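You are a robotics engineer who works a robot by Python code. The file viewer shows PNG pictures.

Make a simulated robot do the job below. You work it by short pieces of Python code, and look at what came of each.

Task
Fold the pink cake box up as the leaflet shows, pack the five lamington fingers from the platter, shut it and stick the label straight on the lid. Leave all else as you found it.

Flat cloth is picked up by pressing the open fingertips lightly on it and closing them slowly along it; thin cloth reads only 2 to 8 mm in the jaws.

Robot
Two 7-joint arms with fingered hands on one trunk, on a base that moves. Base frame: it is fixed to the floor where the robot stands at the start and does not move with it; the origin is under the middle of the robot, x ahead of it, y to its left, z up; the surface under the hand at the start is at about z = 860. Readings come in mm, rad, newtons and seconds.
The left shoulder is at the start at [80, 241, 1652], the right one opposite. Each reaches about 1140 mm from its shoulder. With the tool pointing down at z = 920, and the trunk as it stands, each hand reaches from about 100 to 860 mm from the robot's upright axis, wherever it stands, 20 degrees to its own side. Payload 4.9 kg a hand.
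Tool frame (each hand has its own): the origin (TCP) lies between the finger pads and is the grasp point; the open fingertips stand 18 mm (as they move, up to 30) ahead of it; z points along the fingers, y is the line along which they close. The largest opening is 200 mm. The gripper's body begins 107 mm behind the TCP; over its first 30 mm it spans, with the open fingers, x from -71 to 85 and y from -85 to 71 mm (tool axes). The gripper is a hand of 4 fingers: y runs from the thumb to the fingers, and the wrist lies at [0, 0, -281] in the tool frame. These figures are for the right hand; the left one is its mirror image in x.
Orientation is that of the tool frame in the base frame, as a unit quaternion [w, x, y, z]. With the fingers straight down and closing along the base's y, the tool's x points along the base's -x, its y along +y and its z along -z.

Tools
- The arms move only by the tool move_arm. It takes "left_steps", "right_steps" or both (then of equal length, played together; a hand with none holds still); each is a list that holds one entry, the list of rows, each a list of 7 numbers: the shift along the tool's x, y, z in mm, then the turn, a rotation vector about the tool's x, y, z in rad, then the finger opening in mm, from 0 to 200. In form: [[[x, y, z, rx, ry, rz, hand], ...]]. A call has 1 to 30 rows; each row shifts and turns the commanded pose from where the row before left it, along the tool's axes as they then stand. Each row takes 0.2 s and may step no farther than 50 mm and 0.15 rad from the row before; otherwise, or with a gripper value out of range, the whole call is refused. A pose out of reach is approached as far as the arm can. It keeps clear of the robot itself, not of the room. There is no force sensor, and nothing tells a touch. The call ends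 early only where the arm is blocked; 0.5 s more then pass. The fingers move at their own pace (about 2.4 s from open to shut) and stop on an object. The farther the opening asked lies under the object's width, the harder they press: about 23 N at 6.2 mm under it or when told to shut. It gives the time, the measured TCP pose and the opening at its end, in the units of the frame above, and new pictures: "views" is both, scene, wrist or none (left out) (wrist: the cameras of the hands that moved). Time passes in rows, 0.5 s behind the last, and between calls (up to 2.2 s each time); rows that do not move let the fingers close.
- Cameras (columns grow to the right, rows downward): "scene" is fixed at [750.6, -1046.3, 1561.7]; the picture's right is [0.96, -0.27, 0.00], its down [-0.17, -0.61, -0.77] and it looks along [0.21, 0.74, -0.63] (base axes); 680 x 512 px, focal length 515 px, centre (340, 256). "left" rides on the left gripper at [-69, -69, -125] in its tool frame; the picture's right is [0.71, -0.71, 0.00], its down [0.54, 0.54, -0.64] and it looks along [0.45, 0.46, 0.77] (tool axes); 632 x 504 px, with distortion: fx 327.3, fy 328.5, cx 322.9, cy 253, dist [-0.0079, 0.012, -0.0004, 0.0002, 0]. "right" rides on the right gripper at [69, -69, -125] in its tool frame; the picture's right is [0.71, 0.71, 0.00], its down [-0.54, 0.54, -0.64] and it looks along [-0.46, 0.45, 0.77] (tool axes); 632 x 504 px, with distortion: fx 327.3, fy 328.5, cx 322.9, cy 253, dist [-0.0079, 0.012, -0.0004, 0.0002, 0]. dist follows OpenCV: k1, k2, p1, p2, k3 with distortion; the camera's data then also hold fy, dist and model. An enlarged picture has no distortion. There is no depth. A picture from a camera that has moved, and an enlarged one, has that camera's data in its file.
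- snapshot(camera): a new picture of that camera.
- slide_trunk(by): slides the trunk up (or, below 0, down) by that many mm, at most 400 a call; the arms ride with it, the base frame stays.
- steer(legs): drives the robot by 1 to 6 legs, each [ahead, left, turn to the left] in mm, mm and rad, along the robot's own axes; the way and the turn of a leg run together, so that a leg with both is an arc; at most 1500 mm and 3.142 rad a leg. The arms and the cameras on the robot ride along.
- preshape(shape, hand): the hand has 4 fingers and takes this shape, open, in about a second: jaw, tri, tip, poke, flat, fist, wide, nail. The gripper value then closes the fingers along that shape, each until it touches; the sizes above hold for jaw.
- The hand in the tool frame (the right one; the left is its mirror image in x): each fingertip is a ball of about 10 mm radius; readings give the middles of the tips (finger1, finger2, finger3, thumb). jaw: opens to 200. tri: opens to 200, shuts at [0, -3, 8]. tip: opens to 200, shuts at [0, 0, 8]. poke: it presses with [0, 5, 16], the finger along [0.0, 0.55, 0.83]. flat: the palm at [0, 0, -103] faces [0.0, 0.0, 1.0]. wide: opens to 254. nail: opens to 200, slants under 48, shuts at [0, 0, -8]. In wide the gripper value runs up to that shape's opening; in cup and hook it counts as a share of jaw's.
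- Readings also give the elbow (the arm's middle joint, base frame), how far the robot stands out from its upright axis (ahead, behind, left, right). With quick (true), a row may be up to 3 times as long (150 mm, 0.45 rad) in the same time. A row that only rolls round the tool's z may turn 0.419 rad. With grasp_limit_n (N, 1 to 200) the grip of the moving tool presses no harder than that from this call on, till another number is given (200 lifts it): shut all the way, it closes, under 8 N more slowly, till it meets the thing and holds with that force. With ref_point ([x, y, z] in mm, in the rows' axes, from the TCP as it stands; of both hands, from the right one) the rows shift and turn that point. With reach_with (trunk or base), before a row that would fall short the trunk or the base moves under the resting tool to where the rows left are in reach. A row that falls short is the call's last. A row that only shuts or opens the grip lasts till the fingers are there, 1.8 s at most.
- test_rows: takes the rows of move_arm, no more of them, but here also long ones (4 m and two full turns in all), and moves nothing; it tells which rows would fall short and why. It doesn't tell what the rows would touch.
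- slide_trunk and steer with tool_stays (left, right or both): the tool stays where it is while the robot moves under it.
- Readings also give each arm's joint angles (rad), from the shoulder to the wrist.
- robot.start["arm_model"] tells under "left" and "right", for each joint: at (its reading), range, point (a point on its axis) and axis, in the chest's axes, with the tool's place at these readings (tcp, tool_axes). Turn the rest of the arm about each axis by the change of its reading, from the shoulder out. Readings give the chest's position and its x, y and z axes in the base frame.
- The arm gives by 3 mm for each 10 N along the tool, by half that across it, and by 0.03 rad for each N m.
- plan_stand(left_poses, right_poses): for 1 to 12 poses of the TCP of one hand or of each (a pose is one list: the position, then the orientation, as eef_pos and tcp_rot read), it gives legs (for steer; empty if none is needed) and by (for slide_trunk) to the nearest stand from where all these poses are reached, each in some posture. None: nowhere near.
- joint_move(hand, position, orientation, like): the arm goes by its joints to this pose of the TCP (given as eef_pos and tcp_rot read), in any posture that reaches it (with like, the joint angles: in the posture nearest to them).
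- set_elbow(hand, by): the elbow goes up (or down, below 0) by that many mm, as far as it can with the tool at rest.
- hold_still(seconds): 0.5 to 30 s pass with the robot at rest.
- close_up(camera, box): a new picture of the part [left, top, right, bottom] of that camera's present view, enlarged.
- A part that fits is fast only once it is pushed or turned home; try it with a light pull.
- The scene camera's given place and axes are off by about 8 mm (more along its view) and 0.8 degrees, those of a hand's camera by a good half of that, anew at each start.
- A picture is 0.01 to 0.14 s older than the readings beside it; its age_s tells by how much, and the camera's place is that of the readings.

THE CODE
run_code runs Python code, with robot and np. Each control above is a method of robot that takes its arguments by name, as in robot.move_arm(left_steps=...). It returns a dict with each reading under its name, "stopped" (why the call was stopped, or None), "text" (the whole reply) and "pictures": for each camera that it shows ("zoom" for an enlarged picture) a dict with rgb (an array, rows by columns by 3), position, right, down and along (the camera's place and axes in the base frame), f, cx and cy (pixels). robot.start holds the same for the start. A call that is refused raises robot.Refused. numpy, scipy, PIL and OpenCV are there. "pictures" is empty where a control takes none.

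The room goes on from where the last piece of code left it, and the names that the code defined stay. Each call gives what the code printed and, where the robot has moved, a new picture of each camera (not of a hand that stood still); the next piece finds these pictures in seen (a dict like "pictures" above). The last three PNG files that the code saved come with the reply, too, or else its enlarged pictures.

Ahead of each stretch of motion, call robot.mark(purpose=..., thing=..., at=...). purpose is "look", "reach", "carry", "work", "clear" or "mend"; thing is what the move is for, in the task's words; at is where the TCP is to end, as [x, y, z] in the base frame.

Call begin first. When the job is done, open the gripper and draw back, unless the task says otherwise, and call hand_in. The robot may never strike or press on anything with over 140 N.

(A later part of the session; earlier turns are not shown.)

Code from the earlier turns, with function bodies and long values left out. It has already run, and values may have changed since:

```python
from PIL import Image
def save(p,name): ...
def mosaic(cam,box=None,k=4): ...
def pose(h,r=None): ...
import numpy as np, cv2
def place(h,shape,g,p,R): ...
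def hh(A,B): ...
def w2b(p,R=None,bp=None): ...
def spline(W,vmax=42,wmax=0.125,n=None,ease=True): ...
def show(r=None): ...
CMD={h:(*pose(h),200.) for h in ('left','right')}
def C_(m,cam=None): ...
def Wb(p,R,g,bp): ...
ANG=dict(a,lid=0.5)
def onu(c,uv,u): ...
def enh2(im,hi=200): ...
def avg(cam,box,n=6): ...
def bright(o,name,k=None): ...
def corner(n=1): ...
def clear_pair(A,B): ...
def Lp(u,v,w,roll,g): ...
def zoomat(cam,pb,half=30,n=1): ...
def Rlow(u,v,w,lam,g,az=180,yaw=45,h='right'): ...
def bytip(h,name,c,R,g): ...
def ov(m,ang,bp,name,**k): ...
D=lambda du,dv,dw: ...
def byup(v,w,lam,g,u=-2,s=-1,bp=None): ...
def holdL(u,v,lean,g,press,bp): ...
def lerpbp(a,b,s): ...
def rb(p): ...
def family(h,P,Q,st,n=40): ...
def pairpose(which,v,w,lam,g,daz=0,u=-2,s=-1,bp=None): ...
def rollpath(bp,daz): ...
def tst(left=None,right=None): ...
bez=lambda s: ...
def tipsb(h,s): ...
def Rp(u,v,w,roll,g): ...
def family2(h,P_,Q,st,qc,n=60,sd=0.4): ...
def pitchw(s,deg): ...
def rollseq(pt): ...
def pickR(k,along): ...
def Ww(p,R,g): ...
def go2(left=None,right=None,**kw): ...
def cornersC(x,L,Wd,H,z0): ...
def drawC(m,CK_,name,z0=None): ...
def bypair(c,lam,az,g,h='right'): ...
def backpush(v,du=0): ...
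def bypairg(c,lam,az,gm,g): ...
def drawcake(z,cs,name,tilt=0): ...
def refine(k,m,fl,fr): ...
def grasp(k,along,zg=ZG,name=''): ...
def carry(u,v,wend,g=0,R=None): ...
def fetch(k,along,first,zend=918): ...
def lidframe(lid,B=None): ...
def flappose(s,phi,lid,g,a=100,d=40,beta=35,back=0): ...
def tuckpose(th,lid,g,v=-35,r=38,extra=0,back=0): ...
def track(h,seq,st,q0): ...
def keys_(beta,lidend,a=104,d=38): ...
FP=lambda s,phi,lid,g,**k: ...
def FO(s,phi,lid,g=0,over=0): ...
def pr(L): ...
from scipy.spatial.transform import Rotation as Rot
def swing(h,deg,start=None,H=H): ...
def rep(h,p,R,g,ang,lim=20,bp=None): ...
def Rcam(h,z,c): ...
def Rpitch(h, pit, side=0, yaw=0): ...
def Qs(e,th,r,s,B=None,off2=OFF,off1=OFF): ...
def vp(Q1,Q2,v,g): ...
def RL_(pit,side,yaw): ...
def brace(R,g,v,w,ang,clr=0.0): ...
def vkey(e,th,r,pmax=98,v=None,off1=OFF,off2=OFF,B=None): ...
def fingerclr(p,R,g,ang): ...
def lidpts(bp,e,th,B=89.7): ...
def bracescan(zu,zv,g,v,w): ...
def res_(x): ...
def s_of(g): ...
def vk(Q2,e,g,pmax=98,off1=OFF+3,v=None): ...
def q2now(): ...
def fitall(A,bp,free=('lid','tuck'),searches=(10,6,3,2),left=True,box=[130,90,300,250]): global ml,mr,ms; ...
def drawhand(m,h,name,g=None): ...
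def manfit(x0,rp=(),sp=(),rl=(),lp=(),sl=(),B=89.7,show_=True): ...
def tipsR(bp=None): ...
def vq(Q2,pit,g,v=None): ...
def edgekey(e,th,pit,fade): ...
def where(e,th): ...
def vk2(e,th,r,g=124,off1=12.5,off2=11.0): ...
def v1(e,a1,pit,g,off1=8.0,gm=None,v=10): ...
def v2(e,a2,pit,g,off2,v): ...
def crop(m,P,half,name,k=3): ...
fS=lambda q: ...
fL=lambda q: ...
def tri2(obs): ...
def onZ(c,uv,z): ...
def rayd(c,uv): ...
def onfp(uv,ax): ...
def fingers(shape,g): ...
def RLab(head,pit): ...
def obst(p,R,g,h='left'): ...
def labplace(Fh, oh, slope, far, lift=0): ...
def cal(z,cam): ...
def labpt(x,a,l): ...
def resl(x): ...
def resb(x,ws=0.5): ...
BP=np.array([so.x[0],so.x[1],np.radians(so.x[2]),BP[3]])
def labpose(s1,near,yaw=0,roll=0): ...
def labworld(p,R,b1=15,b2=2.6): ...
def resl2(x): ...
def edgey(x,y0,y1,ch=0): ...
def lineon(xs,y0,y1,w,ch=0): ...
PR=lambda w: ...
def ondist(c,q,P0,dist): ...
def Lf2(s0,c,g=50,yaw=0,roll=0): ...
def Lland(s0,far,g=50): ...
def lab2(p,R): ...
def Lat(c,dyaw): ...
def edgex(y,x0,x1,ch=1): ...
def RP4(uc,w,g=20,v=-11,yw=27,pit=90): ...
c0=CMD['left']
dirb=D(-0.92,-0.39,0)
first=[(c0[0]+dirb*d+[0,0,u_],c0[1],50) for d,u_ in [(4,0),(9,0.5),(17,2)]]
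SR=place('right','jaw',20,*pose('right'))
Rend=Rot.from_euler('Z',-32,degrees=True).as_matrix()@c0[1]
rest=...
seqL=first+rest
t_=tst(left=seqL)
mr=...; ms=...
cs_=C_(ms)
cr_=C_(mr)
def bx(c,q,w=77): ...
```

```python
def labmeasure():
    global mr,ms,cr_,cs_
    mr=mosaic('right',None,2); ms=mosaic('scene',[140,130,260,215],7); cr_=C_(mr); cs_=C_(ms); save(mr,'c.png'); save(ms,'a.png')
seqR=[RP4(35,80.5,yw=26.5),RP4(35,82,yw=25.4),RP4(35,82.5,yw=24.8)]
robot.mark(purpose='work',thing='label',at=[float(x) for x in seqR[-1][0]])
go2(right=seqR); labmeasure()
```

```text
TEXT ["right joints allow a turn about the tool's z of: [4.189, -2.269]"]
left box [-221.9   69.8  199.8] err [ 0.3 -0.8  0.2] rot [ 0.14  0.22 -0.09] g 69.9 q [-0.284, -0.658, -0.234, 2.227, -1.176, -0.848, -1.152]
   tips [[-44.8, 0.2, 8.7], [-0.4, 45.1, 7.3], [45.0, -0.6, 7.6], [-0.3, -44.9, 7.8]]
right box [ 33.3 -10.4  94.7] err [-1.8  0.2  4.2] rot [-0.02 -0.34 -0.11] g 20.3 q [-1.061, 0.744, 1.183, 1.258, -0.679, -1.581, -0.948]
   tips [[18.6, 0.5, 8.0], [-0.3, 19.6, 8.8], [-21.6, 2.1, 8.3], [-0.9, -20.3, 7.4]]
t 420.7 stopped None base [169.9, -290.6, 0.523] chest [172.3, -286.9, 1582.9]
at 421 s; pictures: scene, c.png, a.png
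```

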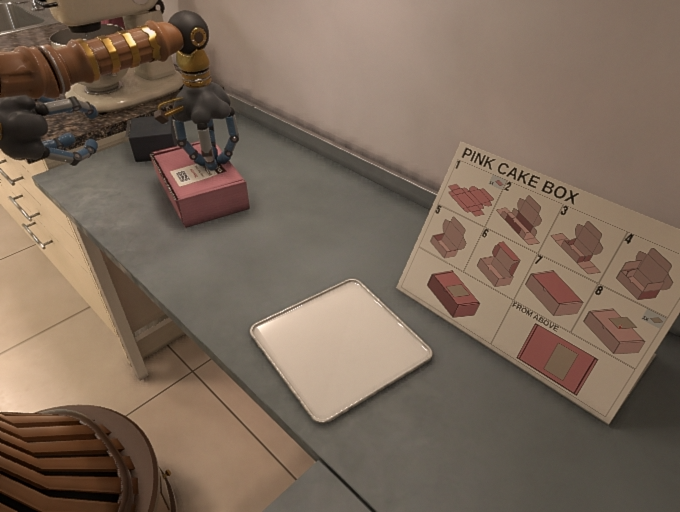

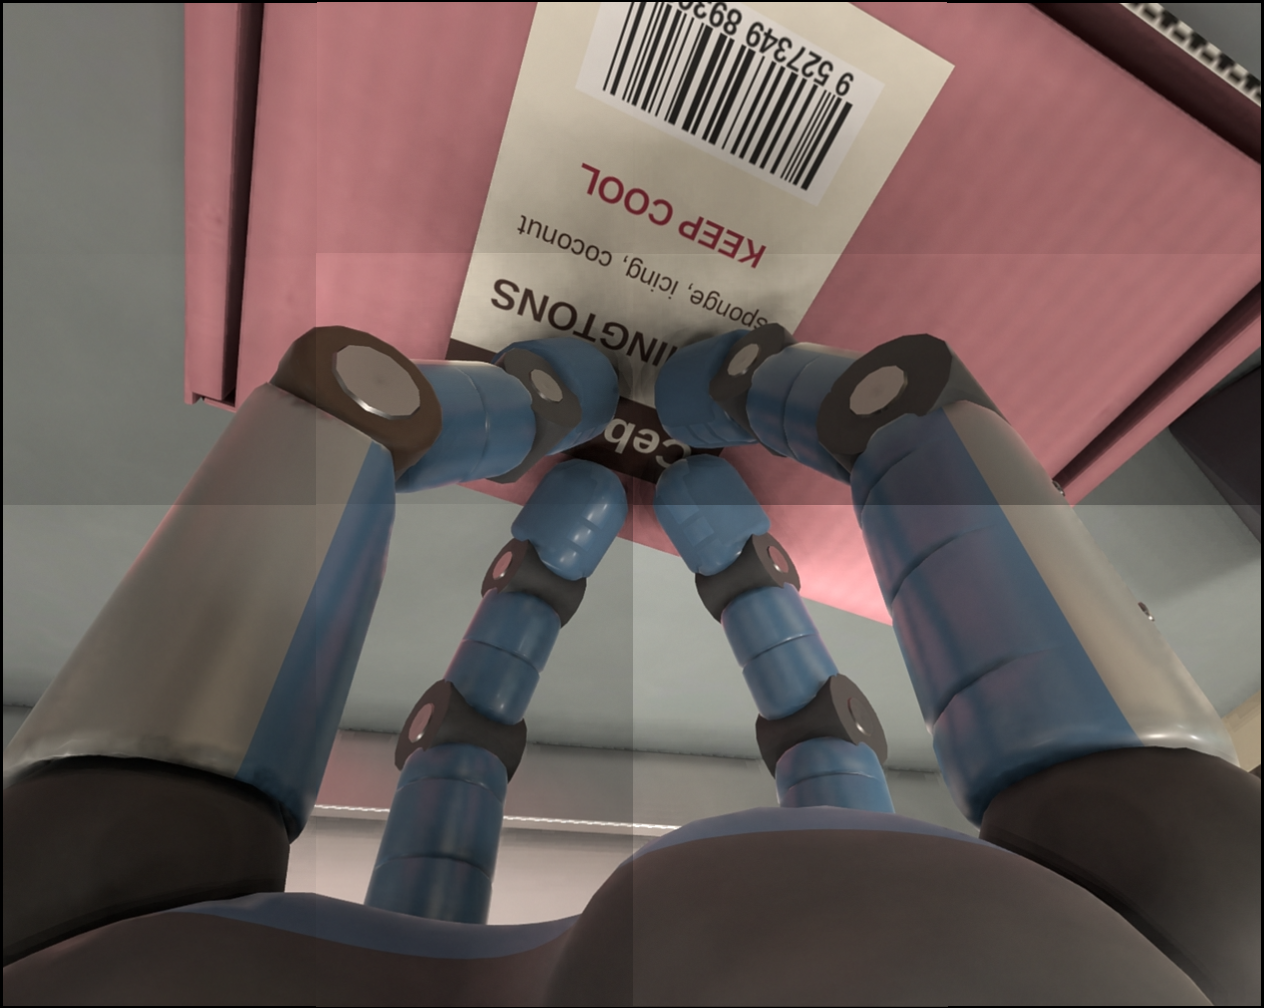

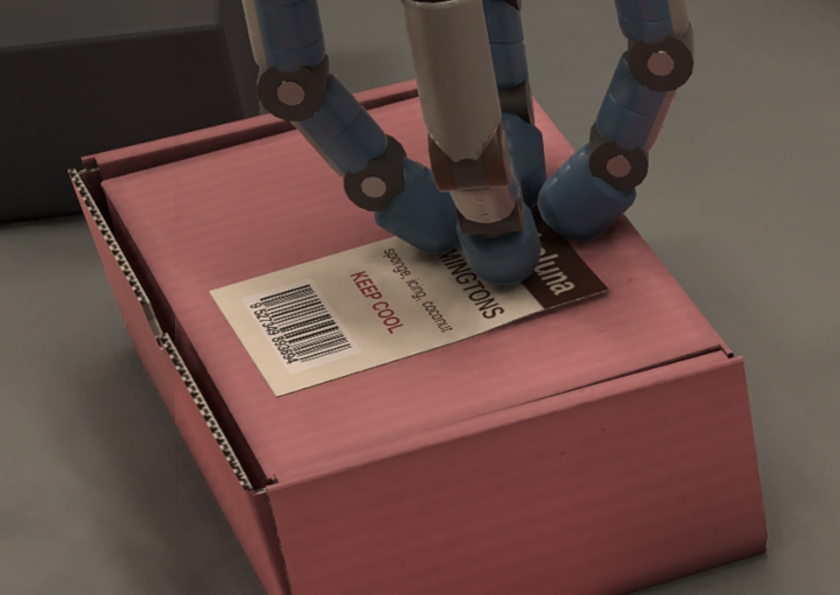

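```python
UC,VC=-6.5,-25.0
seqR=[RP4(35,87,yw=24.8),RP4(35,92,yw=24.8)]; seqR+=spline([seqR[-1],RP4(26,106,40,-17,13),RP4(UC+13,102,58,VC,0)],n=5)
t_=tst(right=seqR); print(t_)
robot.mark(purpose='reach',thing='label',at=[float(x) for x in seqR[-1][0]])
go2(right=seqR); labmeasure(); print(tipsR().round(1))
```

```text
every row is in reach
TEXT ["right joints allow a turn about the tool's z of: [3.84, -2.793]"]
left box [-221.5   70.   199.6] err [ 0.7 -0.5  0. ] rot [ 0.14  0.22 -0.09] g 69.9 q [-0.284, -0.658, -0.236, 2.227, -1.178, -0.848, -1.15]
   tips [[-44.8, 0.2, 8.7], [-0.4, 45.1, 7.3], [45.0, -0.6, 7.6], [-0.3, -44.9, 7.8]]
right box [  6.7 -25.3 110. ] err [ 0.3 -0.3  0. ] rot [-0.09 -0.33 -0.12] g 56.4 q [-1.192, 0.759, 1.326, 1.41, -0.733, -1.614, -0.586]
   tips [[37.5, -0.9, 7.9], [-0.6, 38.2, 8.5], [-38.1, -0.3, 7.4], [-0.3, -37.9, 8.1]]
t 422.6 stopped None base [169.9, -290.6, 0.523] chest [173.2, -285.4, 1582.8]
[[-20.3   0.6 101.9]
 [ 34.3   1.2 101.6]
 [ 33.5 -52.6 102.9]
 [-19.9 -52.3 101.9]]
at 423 s; pictures: scene, right, c.png, a.png
```

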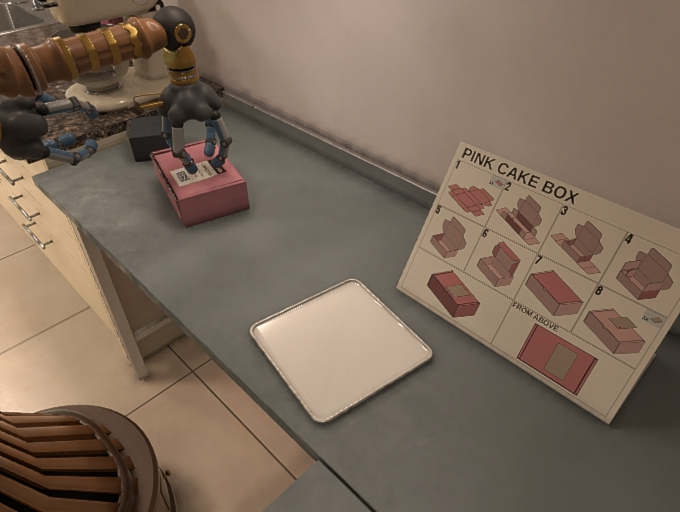

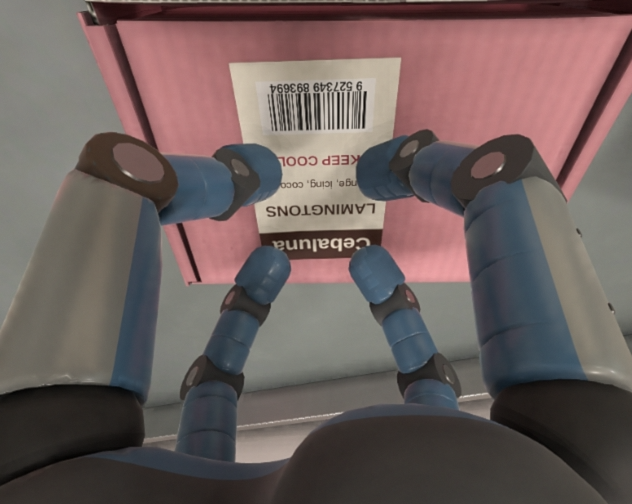

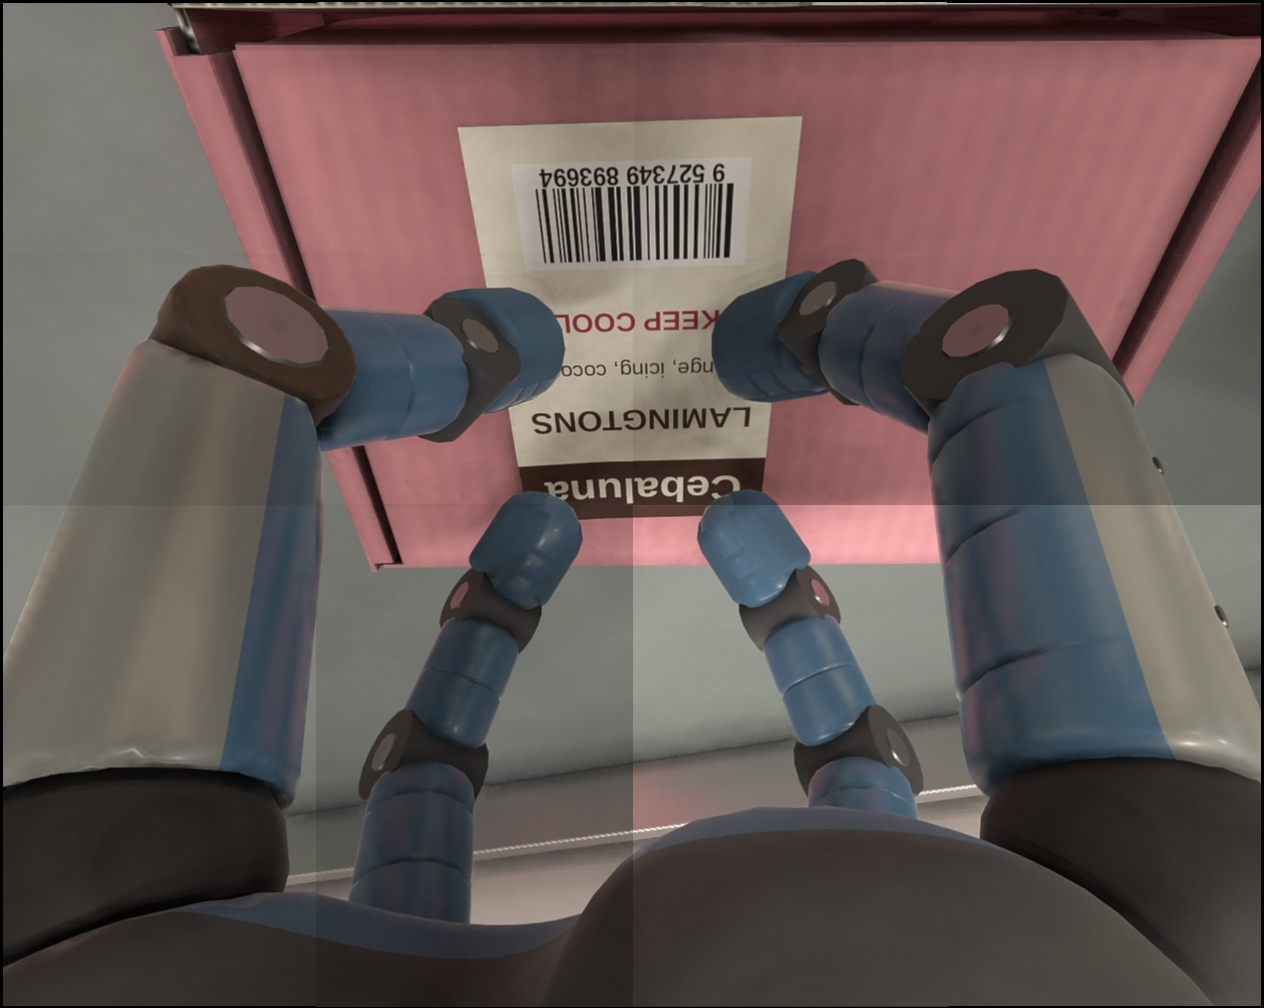

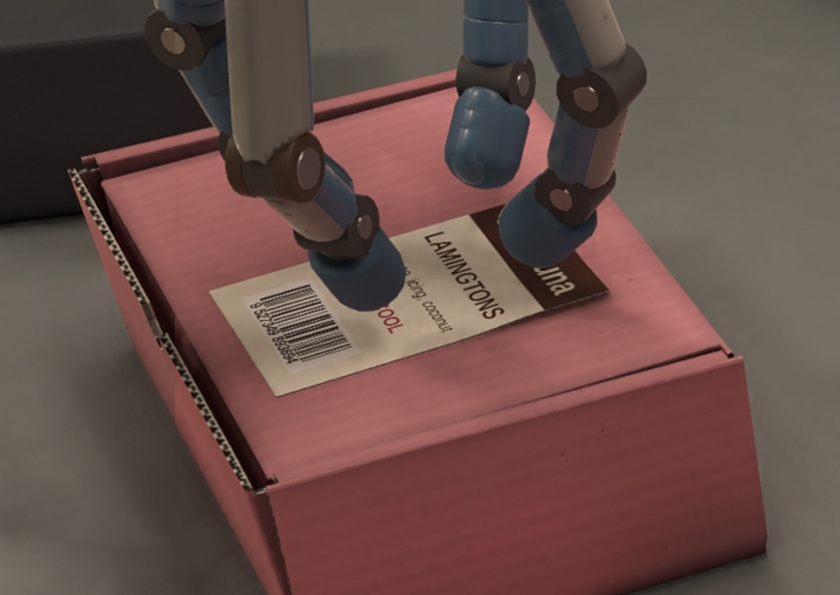

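```python
def dab(uc,g,w0,hold=3): return [RP4(uc,w0+4,g,VC,0),RP4(uc,w0-1,g,VC,0)]+[RP4(uc,w0-5,g,VC,0)]*hold+[RP4(uc,w0+2,g,VC,0)]
u1,u2,u3=UC+14,UC-16,UC-22
seqR=dab(u1,58,86.5)+[RP4(u1-6,96,58,VC,0),RP4(u2+6,96,58,VC,0)]+dab(u2,58,85.8)+[RP4(u2,97,50,VC,0),RP4(u2-2,100,30,VC,0),RP4(u3,100,8,VC,0),RP4(u3,98,8,VC,0),RP4(u3,95,8,VC,0)]+dab(u3,8,85.8)
print(len(seqR)); t_=tst(right=seqR); print(t_)
robot.mark(purpose='work',thing='label',at=[float(x) for x in seqR[-2][0]])
go2(right=seqR[:-1]); labmeasure(); print(tipsR().round(1))
```

```text
25
every row is in reach
TEXT ["right joints allow a turn about the tool's z of: [3.84, -2.793]"]
left box [-221.7   69.9  199.5] err [ 0.5 -0.6 -0.1] rot [ 0.14  0.22 -0.09] g 69.9 q [-0.284, -0.658, -0.234, 2.227, -1.176, -0.848, -1.152]
   tips [[-44.8, 0.2, 8.7], [-0.4, 45.1, 7.3], [45.0, -0.6, 7.6], [-0.3, -44.9, 7.8]]
right box [-29.3 -25.8  90.8] err [-0.6 -0.9  2. ] rot [-0.2  -0.3  -0.01] g 11.5 q [-1.29, 0.705, 1.367, 1.457, -0.691, -1.613, -0.55]
   tips [[9.6, -0.1, 4.8], [-1.0, 9.9, 5.6], [-11.2, 0.8, 4.8], [0.2, -10.7, 6.6]]
t 427.8 stopped None base [169.9, -290.6, 0.523] chest [172.7, -285.8, 1582.4]
[[-36.2 -19.1  86. ]
 [-21.6 -19.5  85.2]
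 [-20.8 -33.1  86.1]
 [-37.  -33.2  84.2]]
at 428 s; pictures: scene, right, c.png, a.png
```

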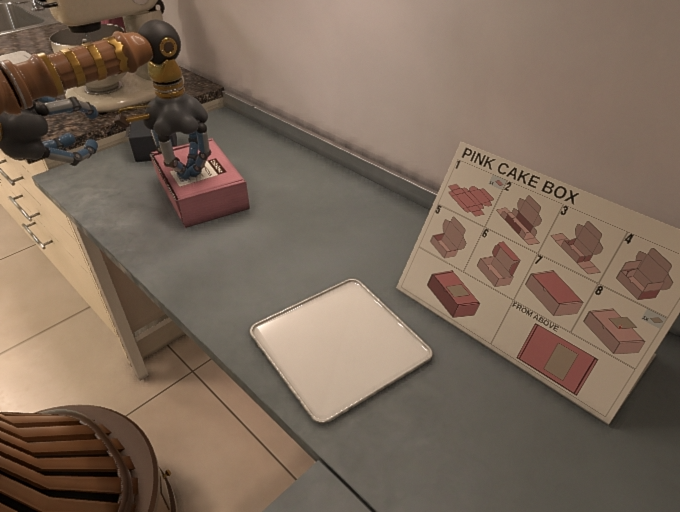

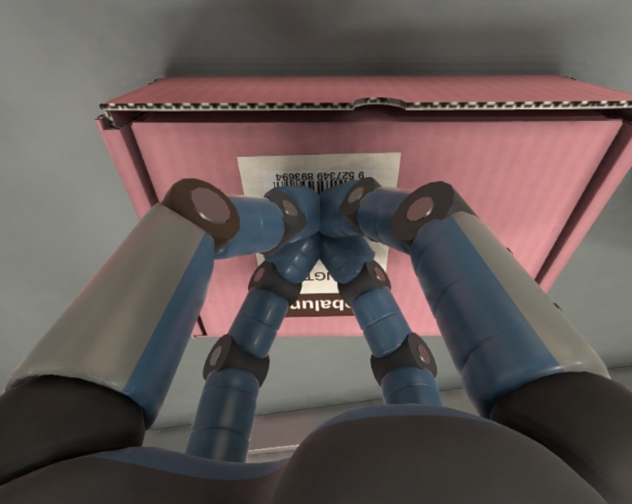

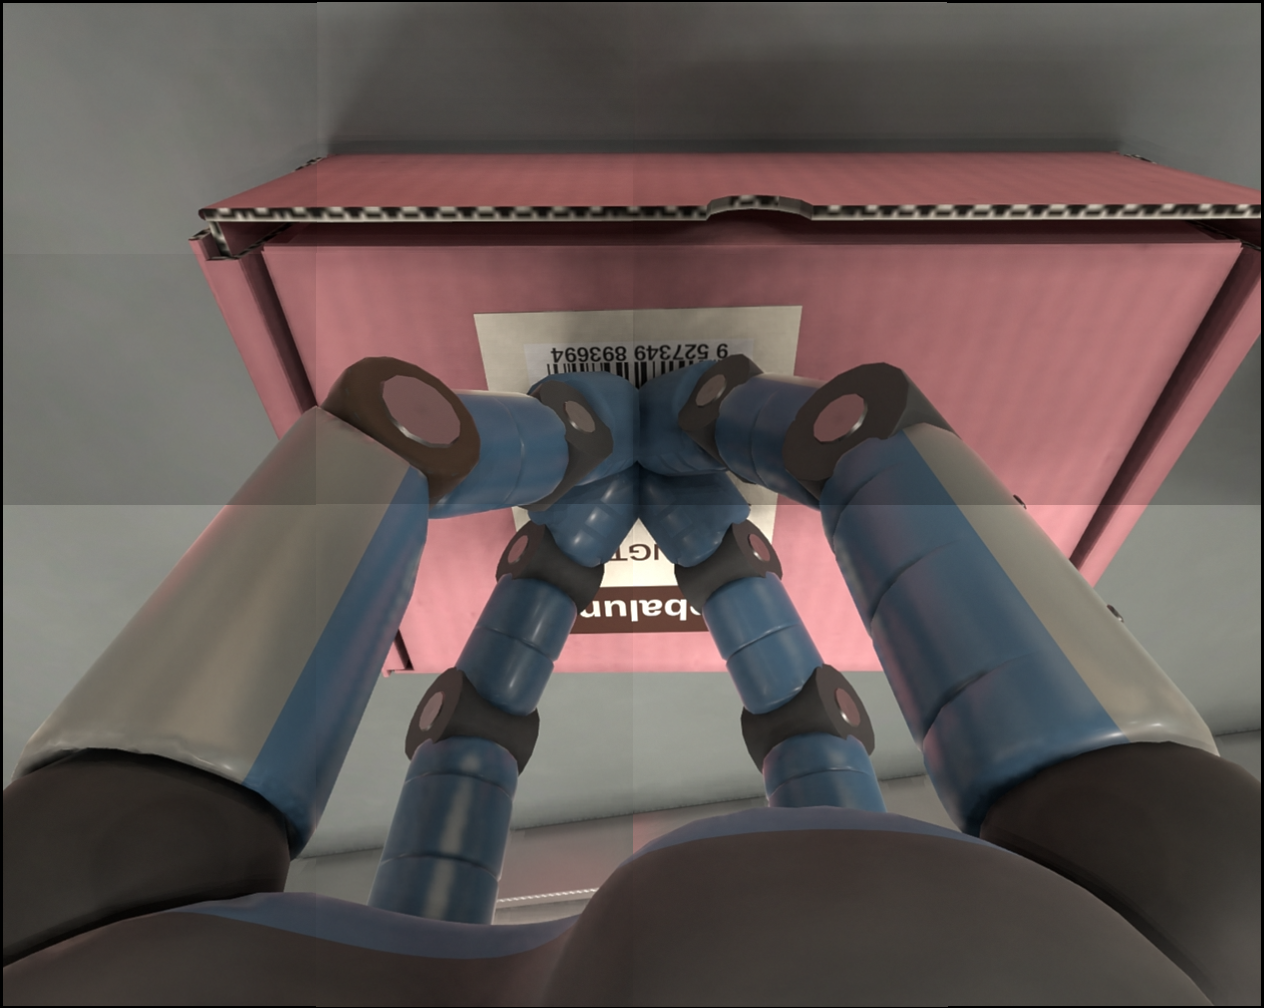

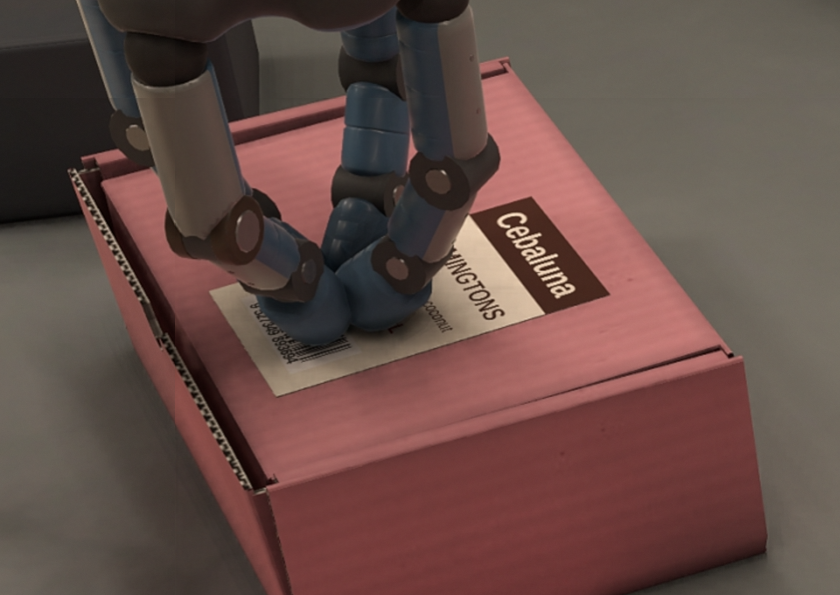

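```python
seqR=[RP4(u3,87,8,VC,0),RP4(u3,96,8,VC,0)]; seqR+=spline([seqR[-1],RP4(u3+5,135,50,VC-8,0),RP4(u3+20,190,100,VC-20,0)],n=6)
t_=tst(right=seqR); print(t_)
robot.mark(purpose='clear',thing='label',at=[float(x) for x in seqR[-1][0]])
go2(right=seqR)
z=zoomat('scene',[UC,VC,77],32,4); bright(z,'a.png')
cl_=C_(mosaic('left',[300,240,340,270],1)); 
z=robot.close_up(camera='left',box=[190,200,350,340])['pictures']['zoom']; save(z,'b.png')
mr=mosaic('right',None,2); save(mr,'c.png')
```

```text
every row is in reach
TEXT ["right joints allow a turn about the tool's z of: [4.014, -2.618]"]
left box [-221.5   70.   199.5] err [ 0.7 -0.5 -0.1] rot [ 0.14  0.22 -0.09] g 69.9 q [-0.284, -0.66, -0.236, 2.227, -1.178, -0.848, -1.15]
   tips [[-44.8, 0.2, 8.7], [-0.4, 45.1, 7.3], [45.0, -0.6, 7.6], [-0.3, -44.9, 7.8]]
right box [ -9.7 -45.6 199.3] err [-1.  -0.8  1.3] rot [-0.06 -0.22 -0.01] g 73.7 q [-1.246, 0.785, 1.295, 1.634, -0.775, -1.805, -0.67]
   tips [[45.5, 0.8, 8.1], [0.3, 46.9, 7.7], [-46.1, 0.7, 7.8], [0.7, -48.8, 8.4]]
t 429.9 stopped None base [169.9, -290.6, 0.523] chest [173.3, -285.4, 1582.8]
at 430 s; pictures: scene, right, a.png, b.png, c.png
```

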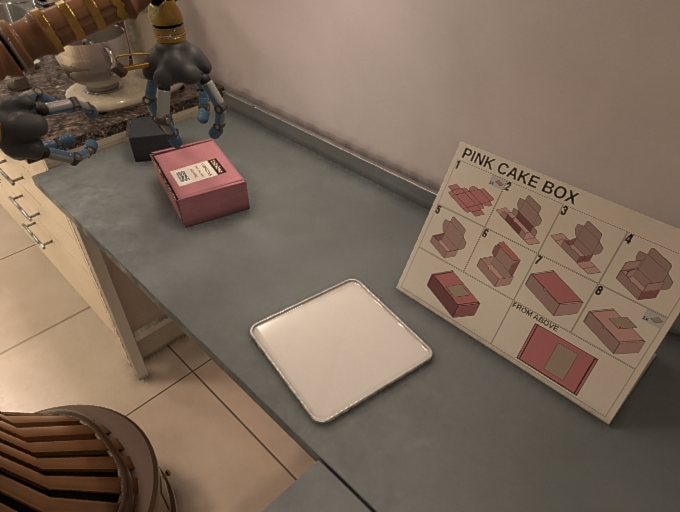

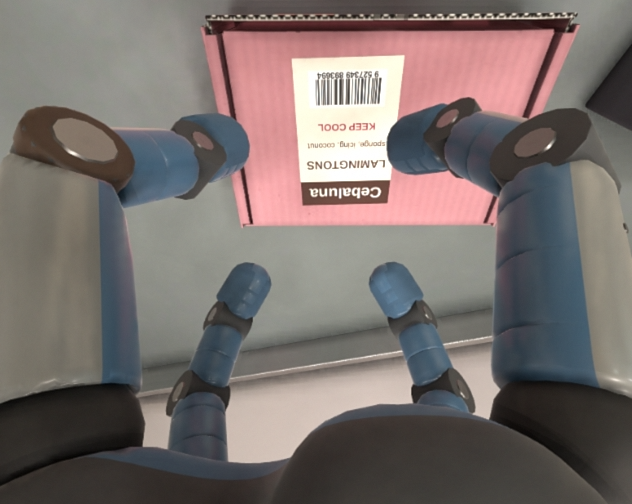

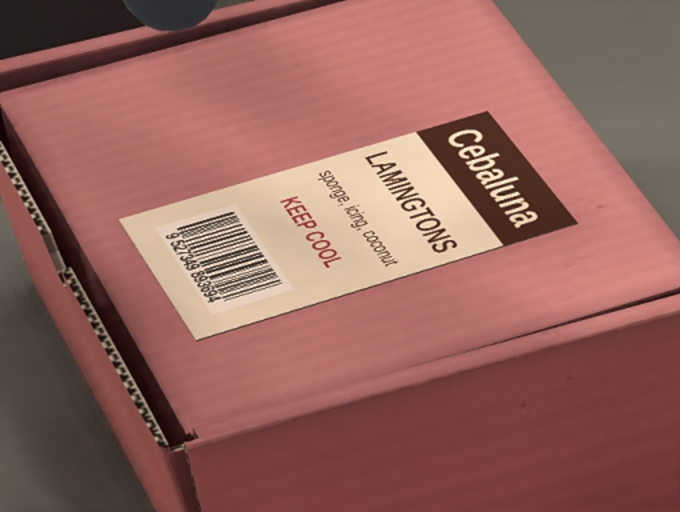

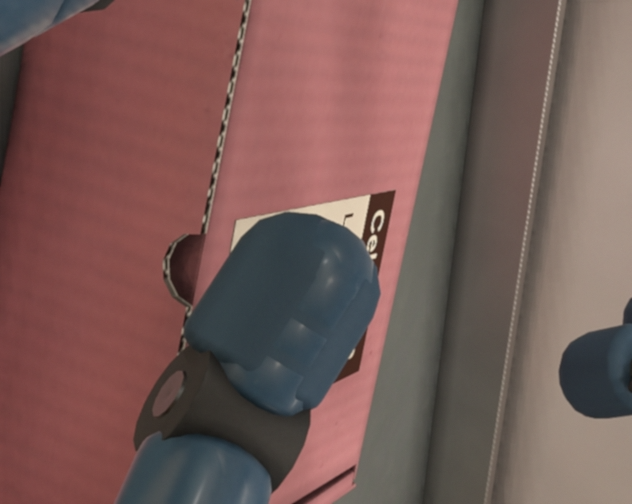

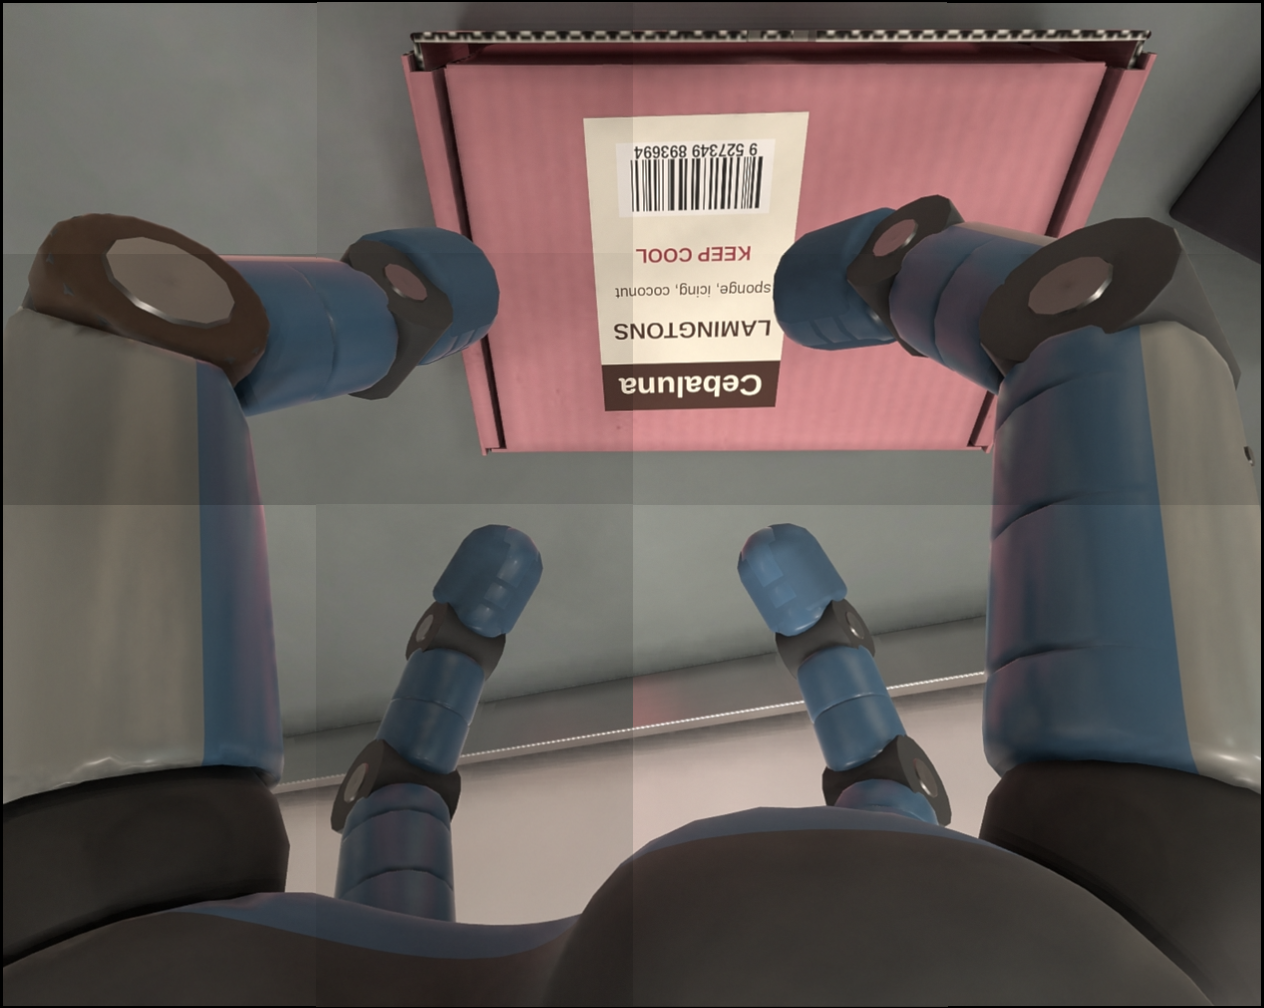

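```python
mr=mosaic('right',None,2); cr_=C_(mr)
# lid corners (front right, front left, back left, back right) and label corners in the right wrist picture
src=np.float32([(447,65),(1105,63),(968,448),(506,450)]); dst=np.float32([(-73.5,-107.5),(-73.5,107.5),(77,107.5),(77,-107.5)])
Hm=cv2.getPerspectiveTransform(src,dst)
lab=cv2.perspectiveTransform(np.float32([[(583,118),(809,112),(776,406),(605,411)]]),Hm)[0]; print(lab.round(1),'centre',lab.mean(0).round(1))
d=(lab[3]-lab[0])+(lab[2]-lab[1]); e=(lab[1]-lab[0])+(lab[2]-lab[3])
print('angle by long edges',np.degrees(np.arctan2(d[1],d[0])).round(2),'by short edges',np.degrees(np.arctan2(-e[0],e[1])).round(2))
s_now=robot.snapshot(camera='scene')['pictures']['scene']; s0_=robot.start['pictures']['scene']
Image.fromarray(np.hstack([s0_['rgb'],s_now['rgb']])).save('a.png')
z=robot.close_up(camera='scene',box=[120,110,270,235])['pictures']['zoom']; save(z,'b.png')
show()
```

```text
[[-58.2 -64. ]
 [-59.8  12.7]
 [ 54.2  15.3]
 [ 56.4 -60.7]] centre [ -1.8 -24.2]
angle by long edges 1.47 by short edges 1.41
left box [-221.5   70.   199.5] err [ 0.7 -0.5 -0.1] rot [ 0.14  0.22 -0.09] g 69.9 q [-0.284, -0.66, -0.236, 2.227, -1.178, -0.848, -1.15]
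   tips [[-44.8, 0.2, 8.7], [-0.4, 45.1, 7.3], [45.0, -0.6, 7.6], [-0.3, -44.9, 7.8]]
right box [ -9.7 -45.6 199.3] err [-1.  -0.8  1.3] rot [-0.06 -0.22 -0.01] g 73.7 q [-1.246, 0.785, 1.295, 1.634, -0.775, -1.805, -0.67]
   tips [[45.5, 0.8, 8.1], [0.3, 46.9, 7.7], [-46.1, 0.7, 7.8], [0.7, -48.8, 8.4]]
t 429.9 stopped None base [169.9, -290.6, 0.523] chest [173.3, -285.4, 1582.8]
at 430 s; pictures: a.png, b.png
```

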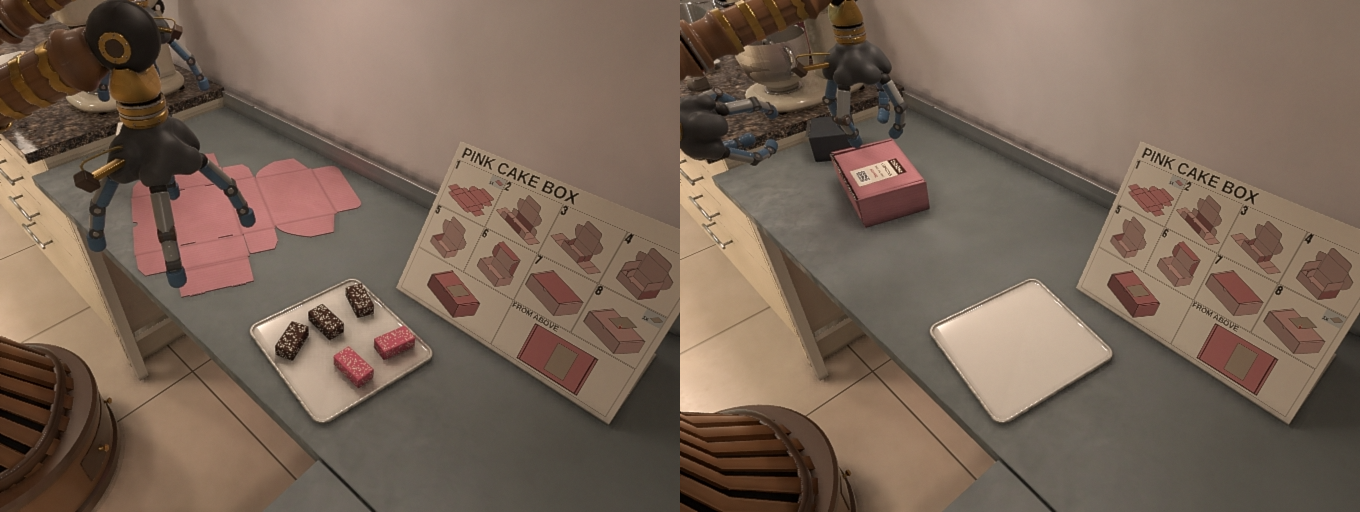

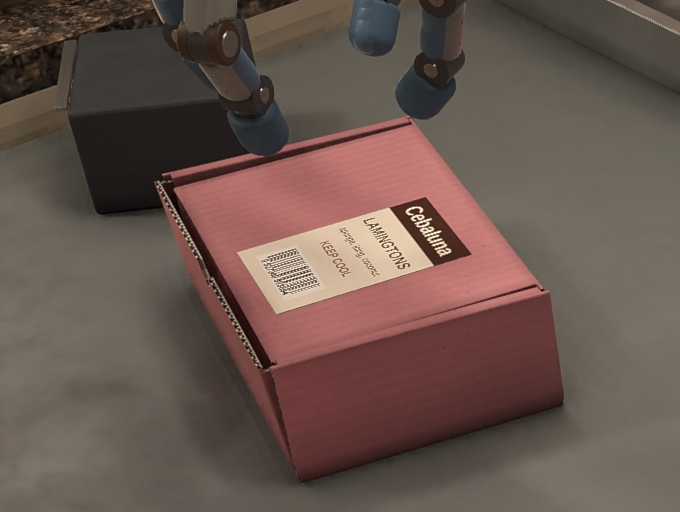

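```python
seq=spline([CMD['right'], Wb([-80,-200,260],Rpitch('right',80),120,BP)],40,0.12)
print(len(seq))
print(CMD['right'])
print(seq[-1])
print(tst(right=seq))
```

```text
7
(array([ 713.94,   38.12, 1059.86]), array([[-0.85,  0.52,  0.  ],
       [ 0.52,  0.85,  0.  ],
       [-0.  ,  0.  , -1.  ]]), np.float64(100.0))
(array([ 680.4 , -129.25, 1121.86]), array([[-0.84,  0.51,  0.17],
       [ 0.53,  0.85,  0.04],
       [-0.12,  0.12, -0.98]]), np.float64(120.0))
every row is in reach
at 430 s; pictures: scene
```

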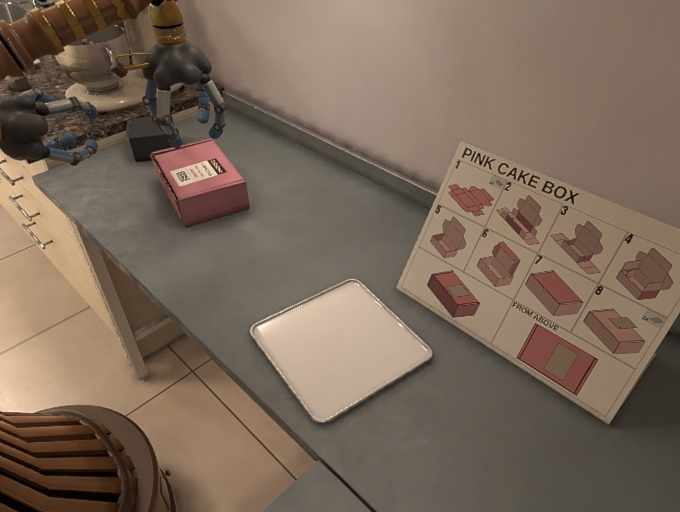

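```python
robot.mark(purpose='clear',thing='cake box',at=[680,-129,1122])
r=go2(right=seq)
z=robot.close_up(camera='scene',box=[110,110,290,245])
from PIL import Image
Image.fromarray(z['pictures']['zoom']['rgb']).save('final_zoom.png')
```

```text
TEXT ["right joints allow a turn about the tool's z of: [4.712, -2.094]"]
left box [-220.9   71.5  199. ] err [ 0.9  1.1 -0.6] rot [ 0.14  0.22 -0.09] g 69.9 q [-0.284, -0.658, -0.234, 2.229, -1.175, -0.848, -1.154]
   tips [[-44.8, 0.2, 8.7], [-0.4, 45.1, 7.3], [45.0, -0.6, 7.6], [-0.3, -44.9, 7.8]]
right box [ -81.  -200.4  261.9] err [-0.9 -0.7  1.9] rot [-0.2  -0.05 -0.01] g 119.2 q [-1.562, 0.885, 1.698, 2.234, -0.887, -1.721, -1.098]
   tips [[68.8, -0.2, 8.0], [0.5, 69.8, 8.0], [-69.2, -0.1, 8.3], [-0.7, -69.6, 7.7]]
t 432.1 stopped None base [169.9, -290.6, 0.523] chest [173.6, -287.3, 1582.4]
at 432 s; pictures: scene, right, final_zoom.png
```

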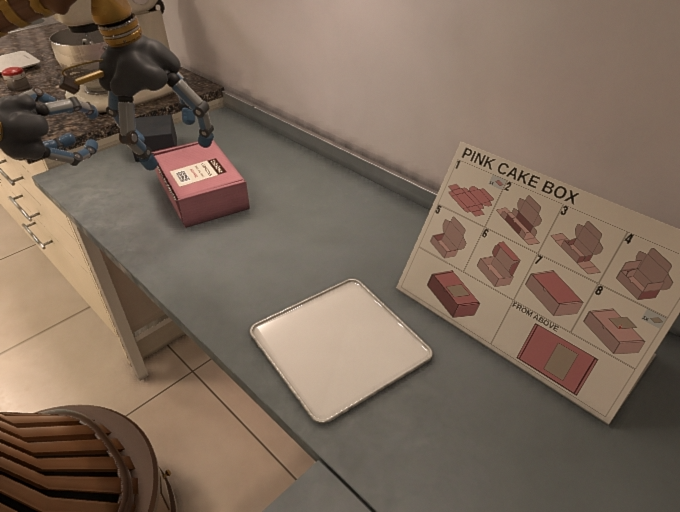

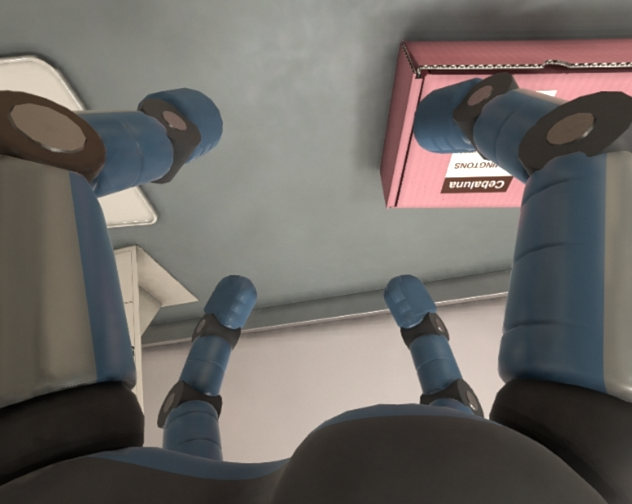

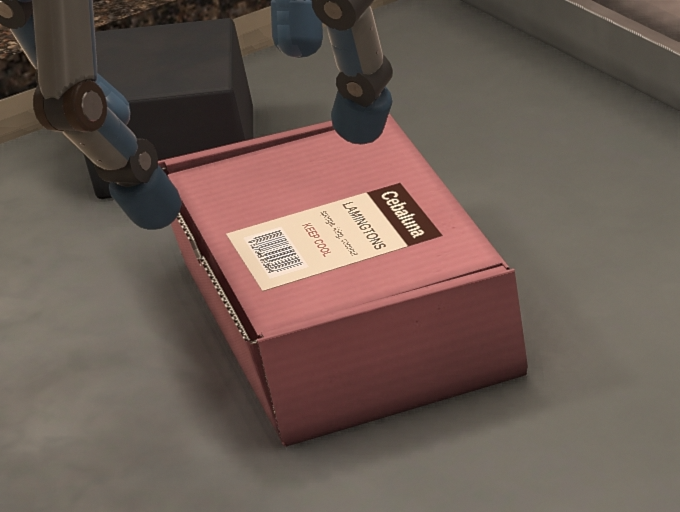

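Request:
hand_in()

```text
Handed in.
```

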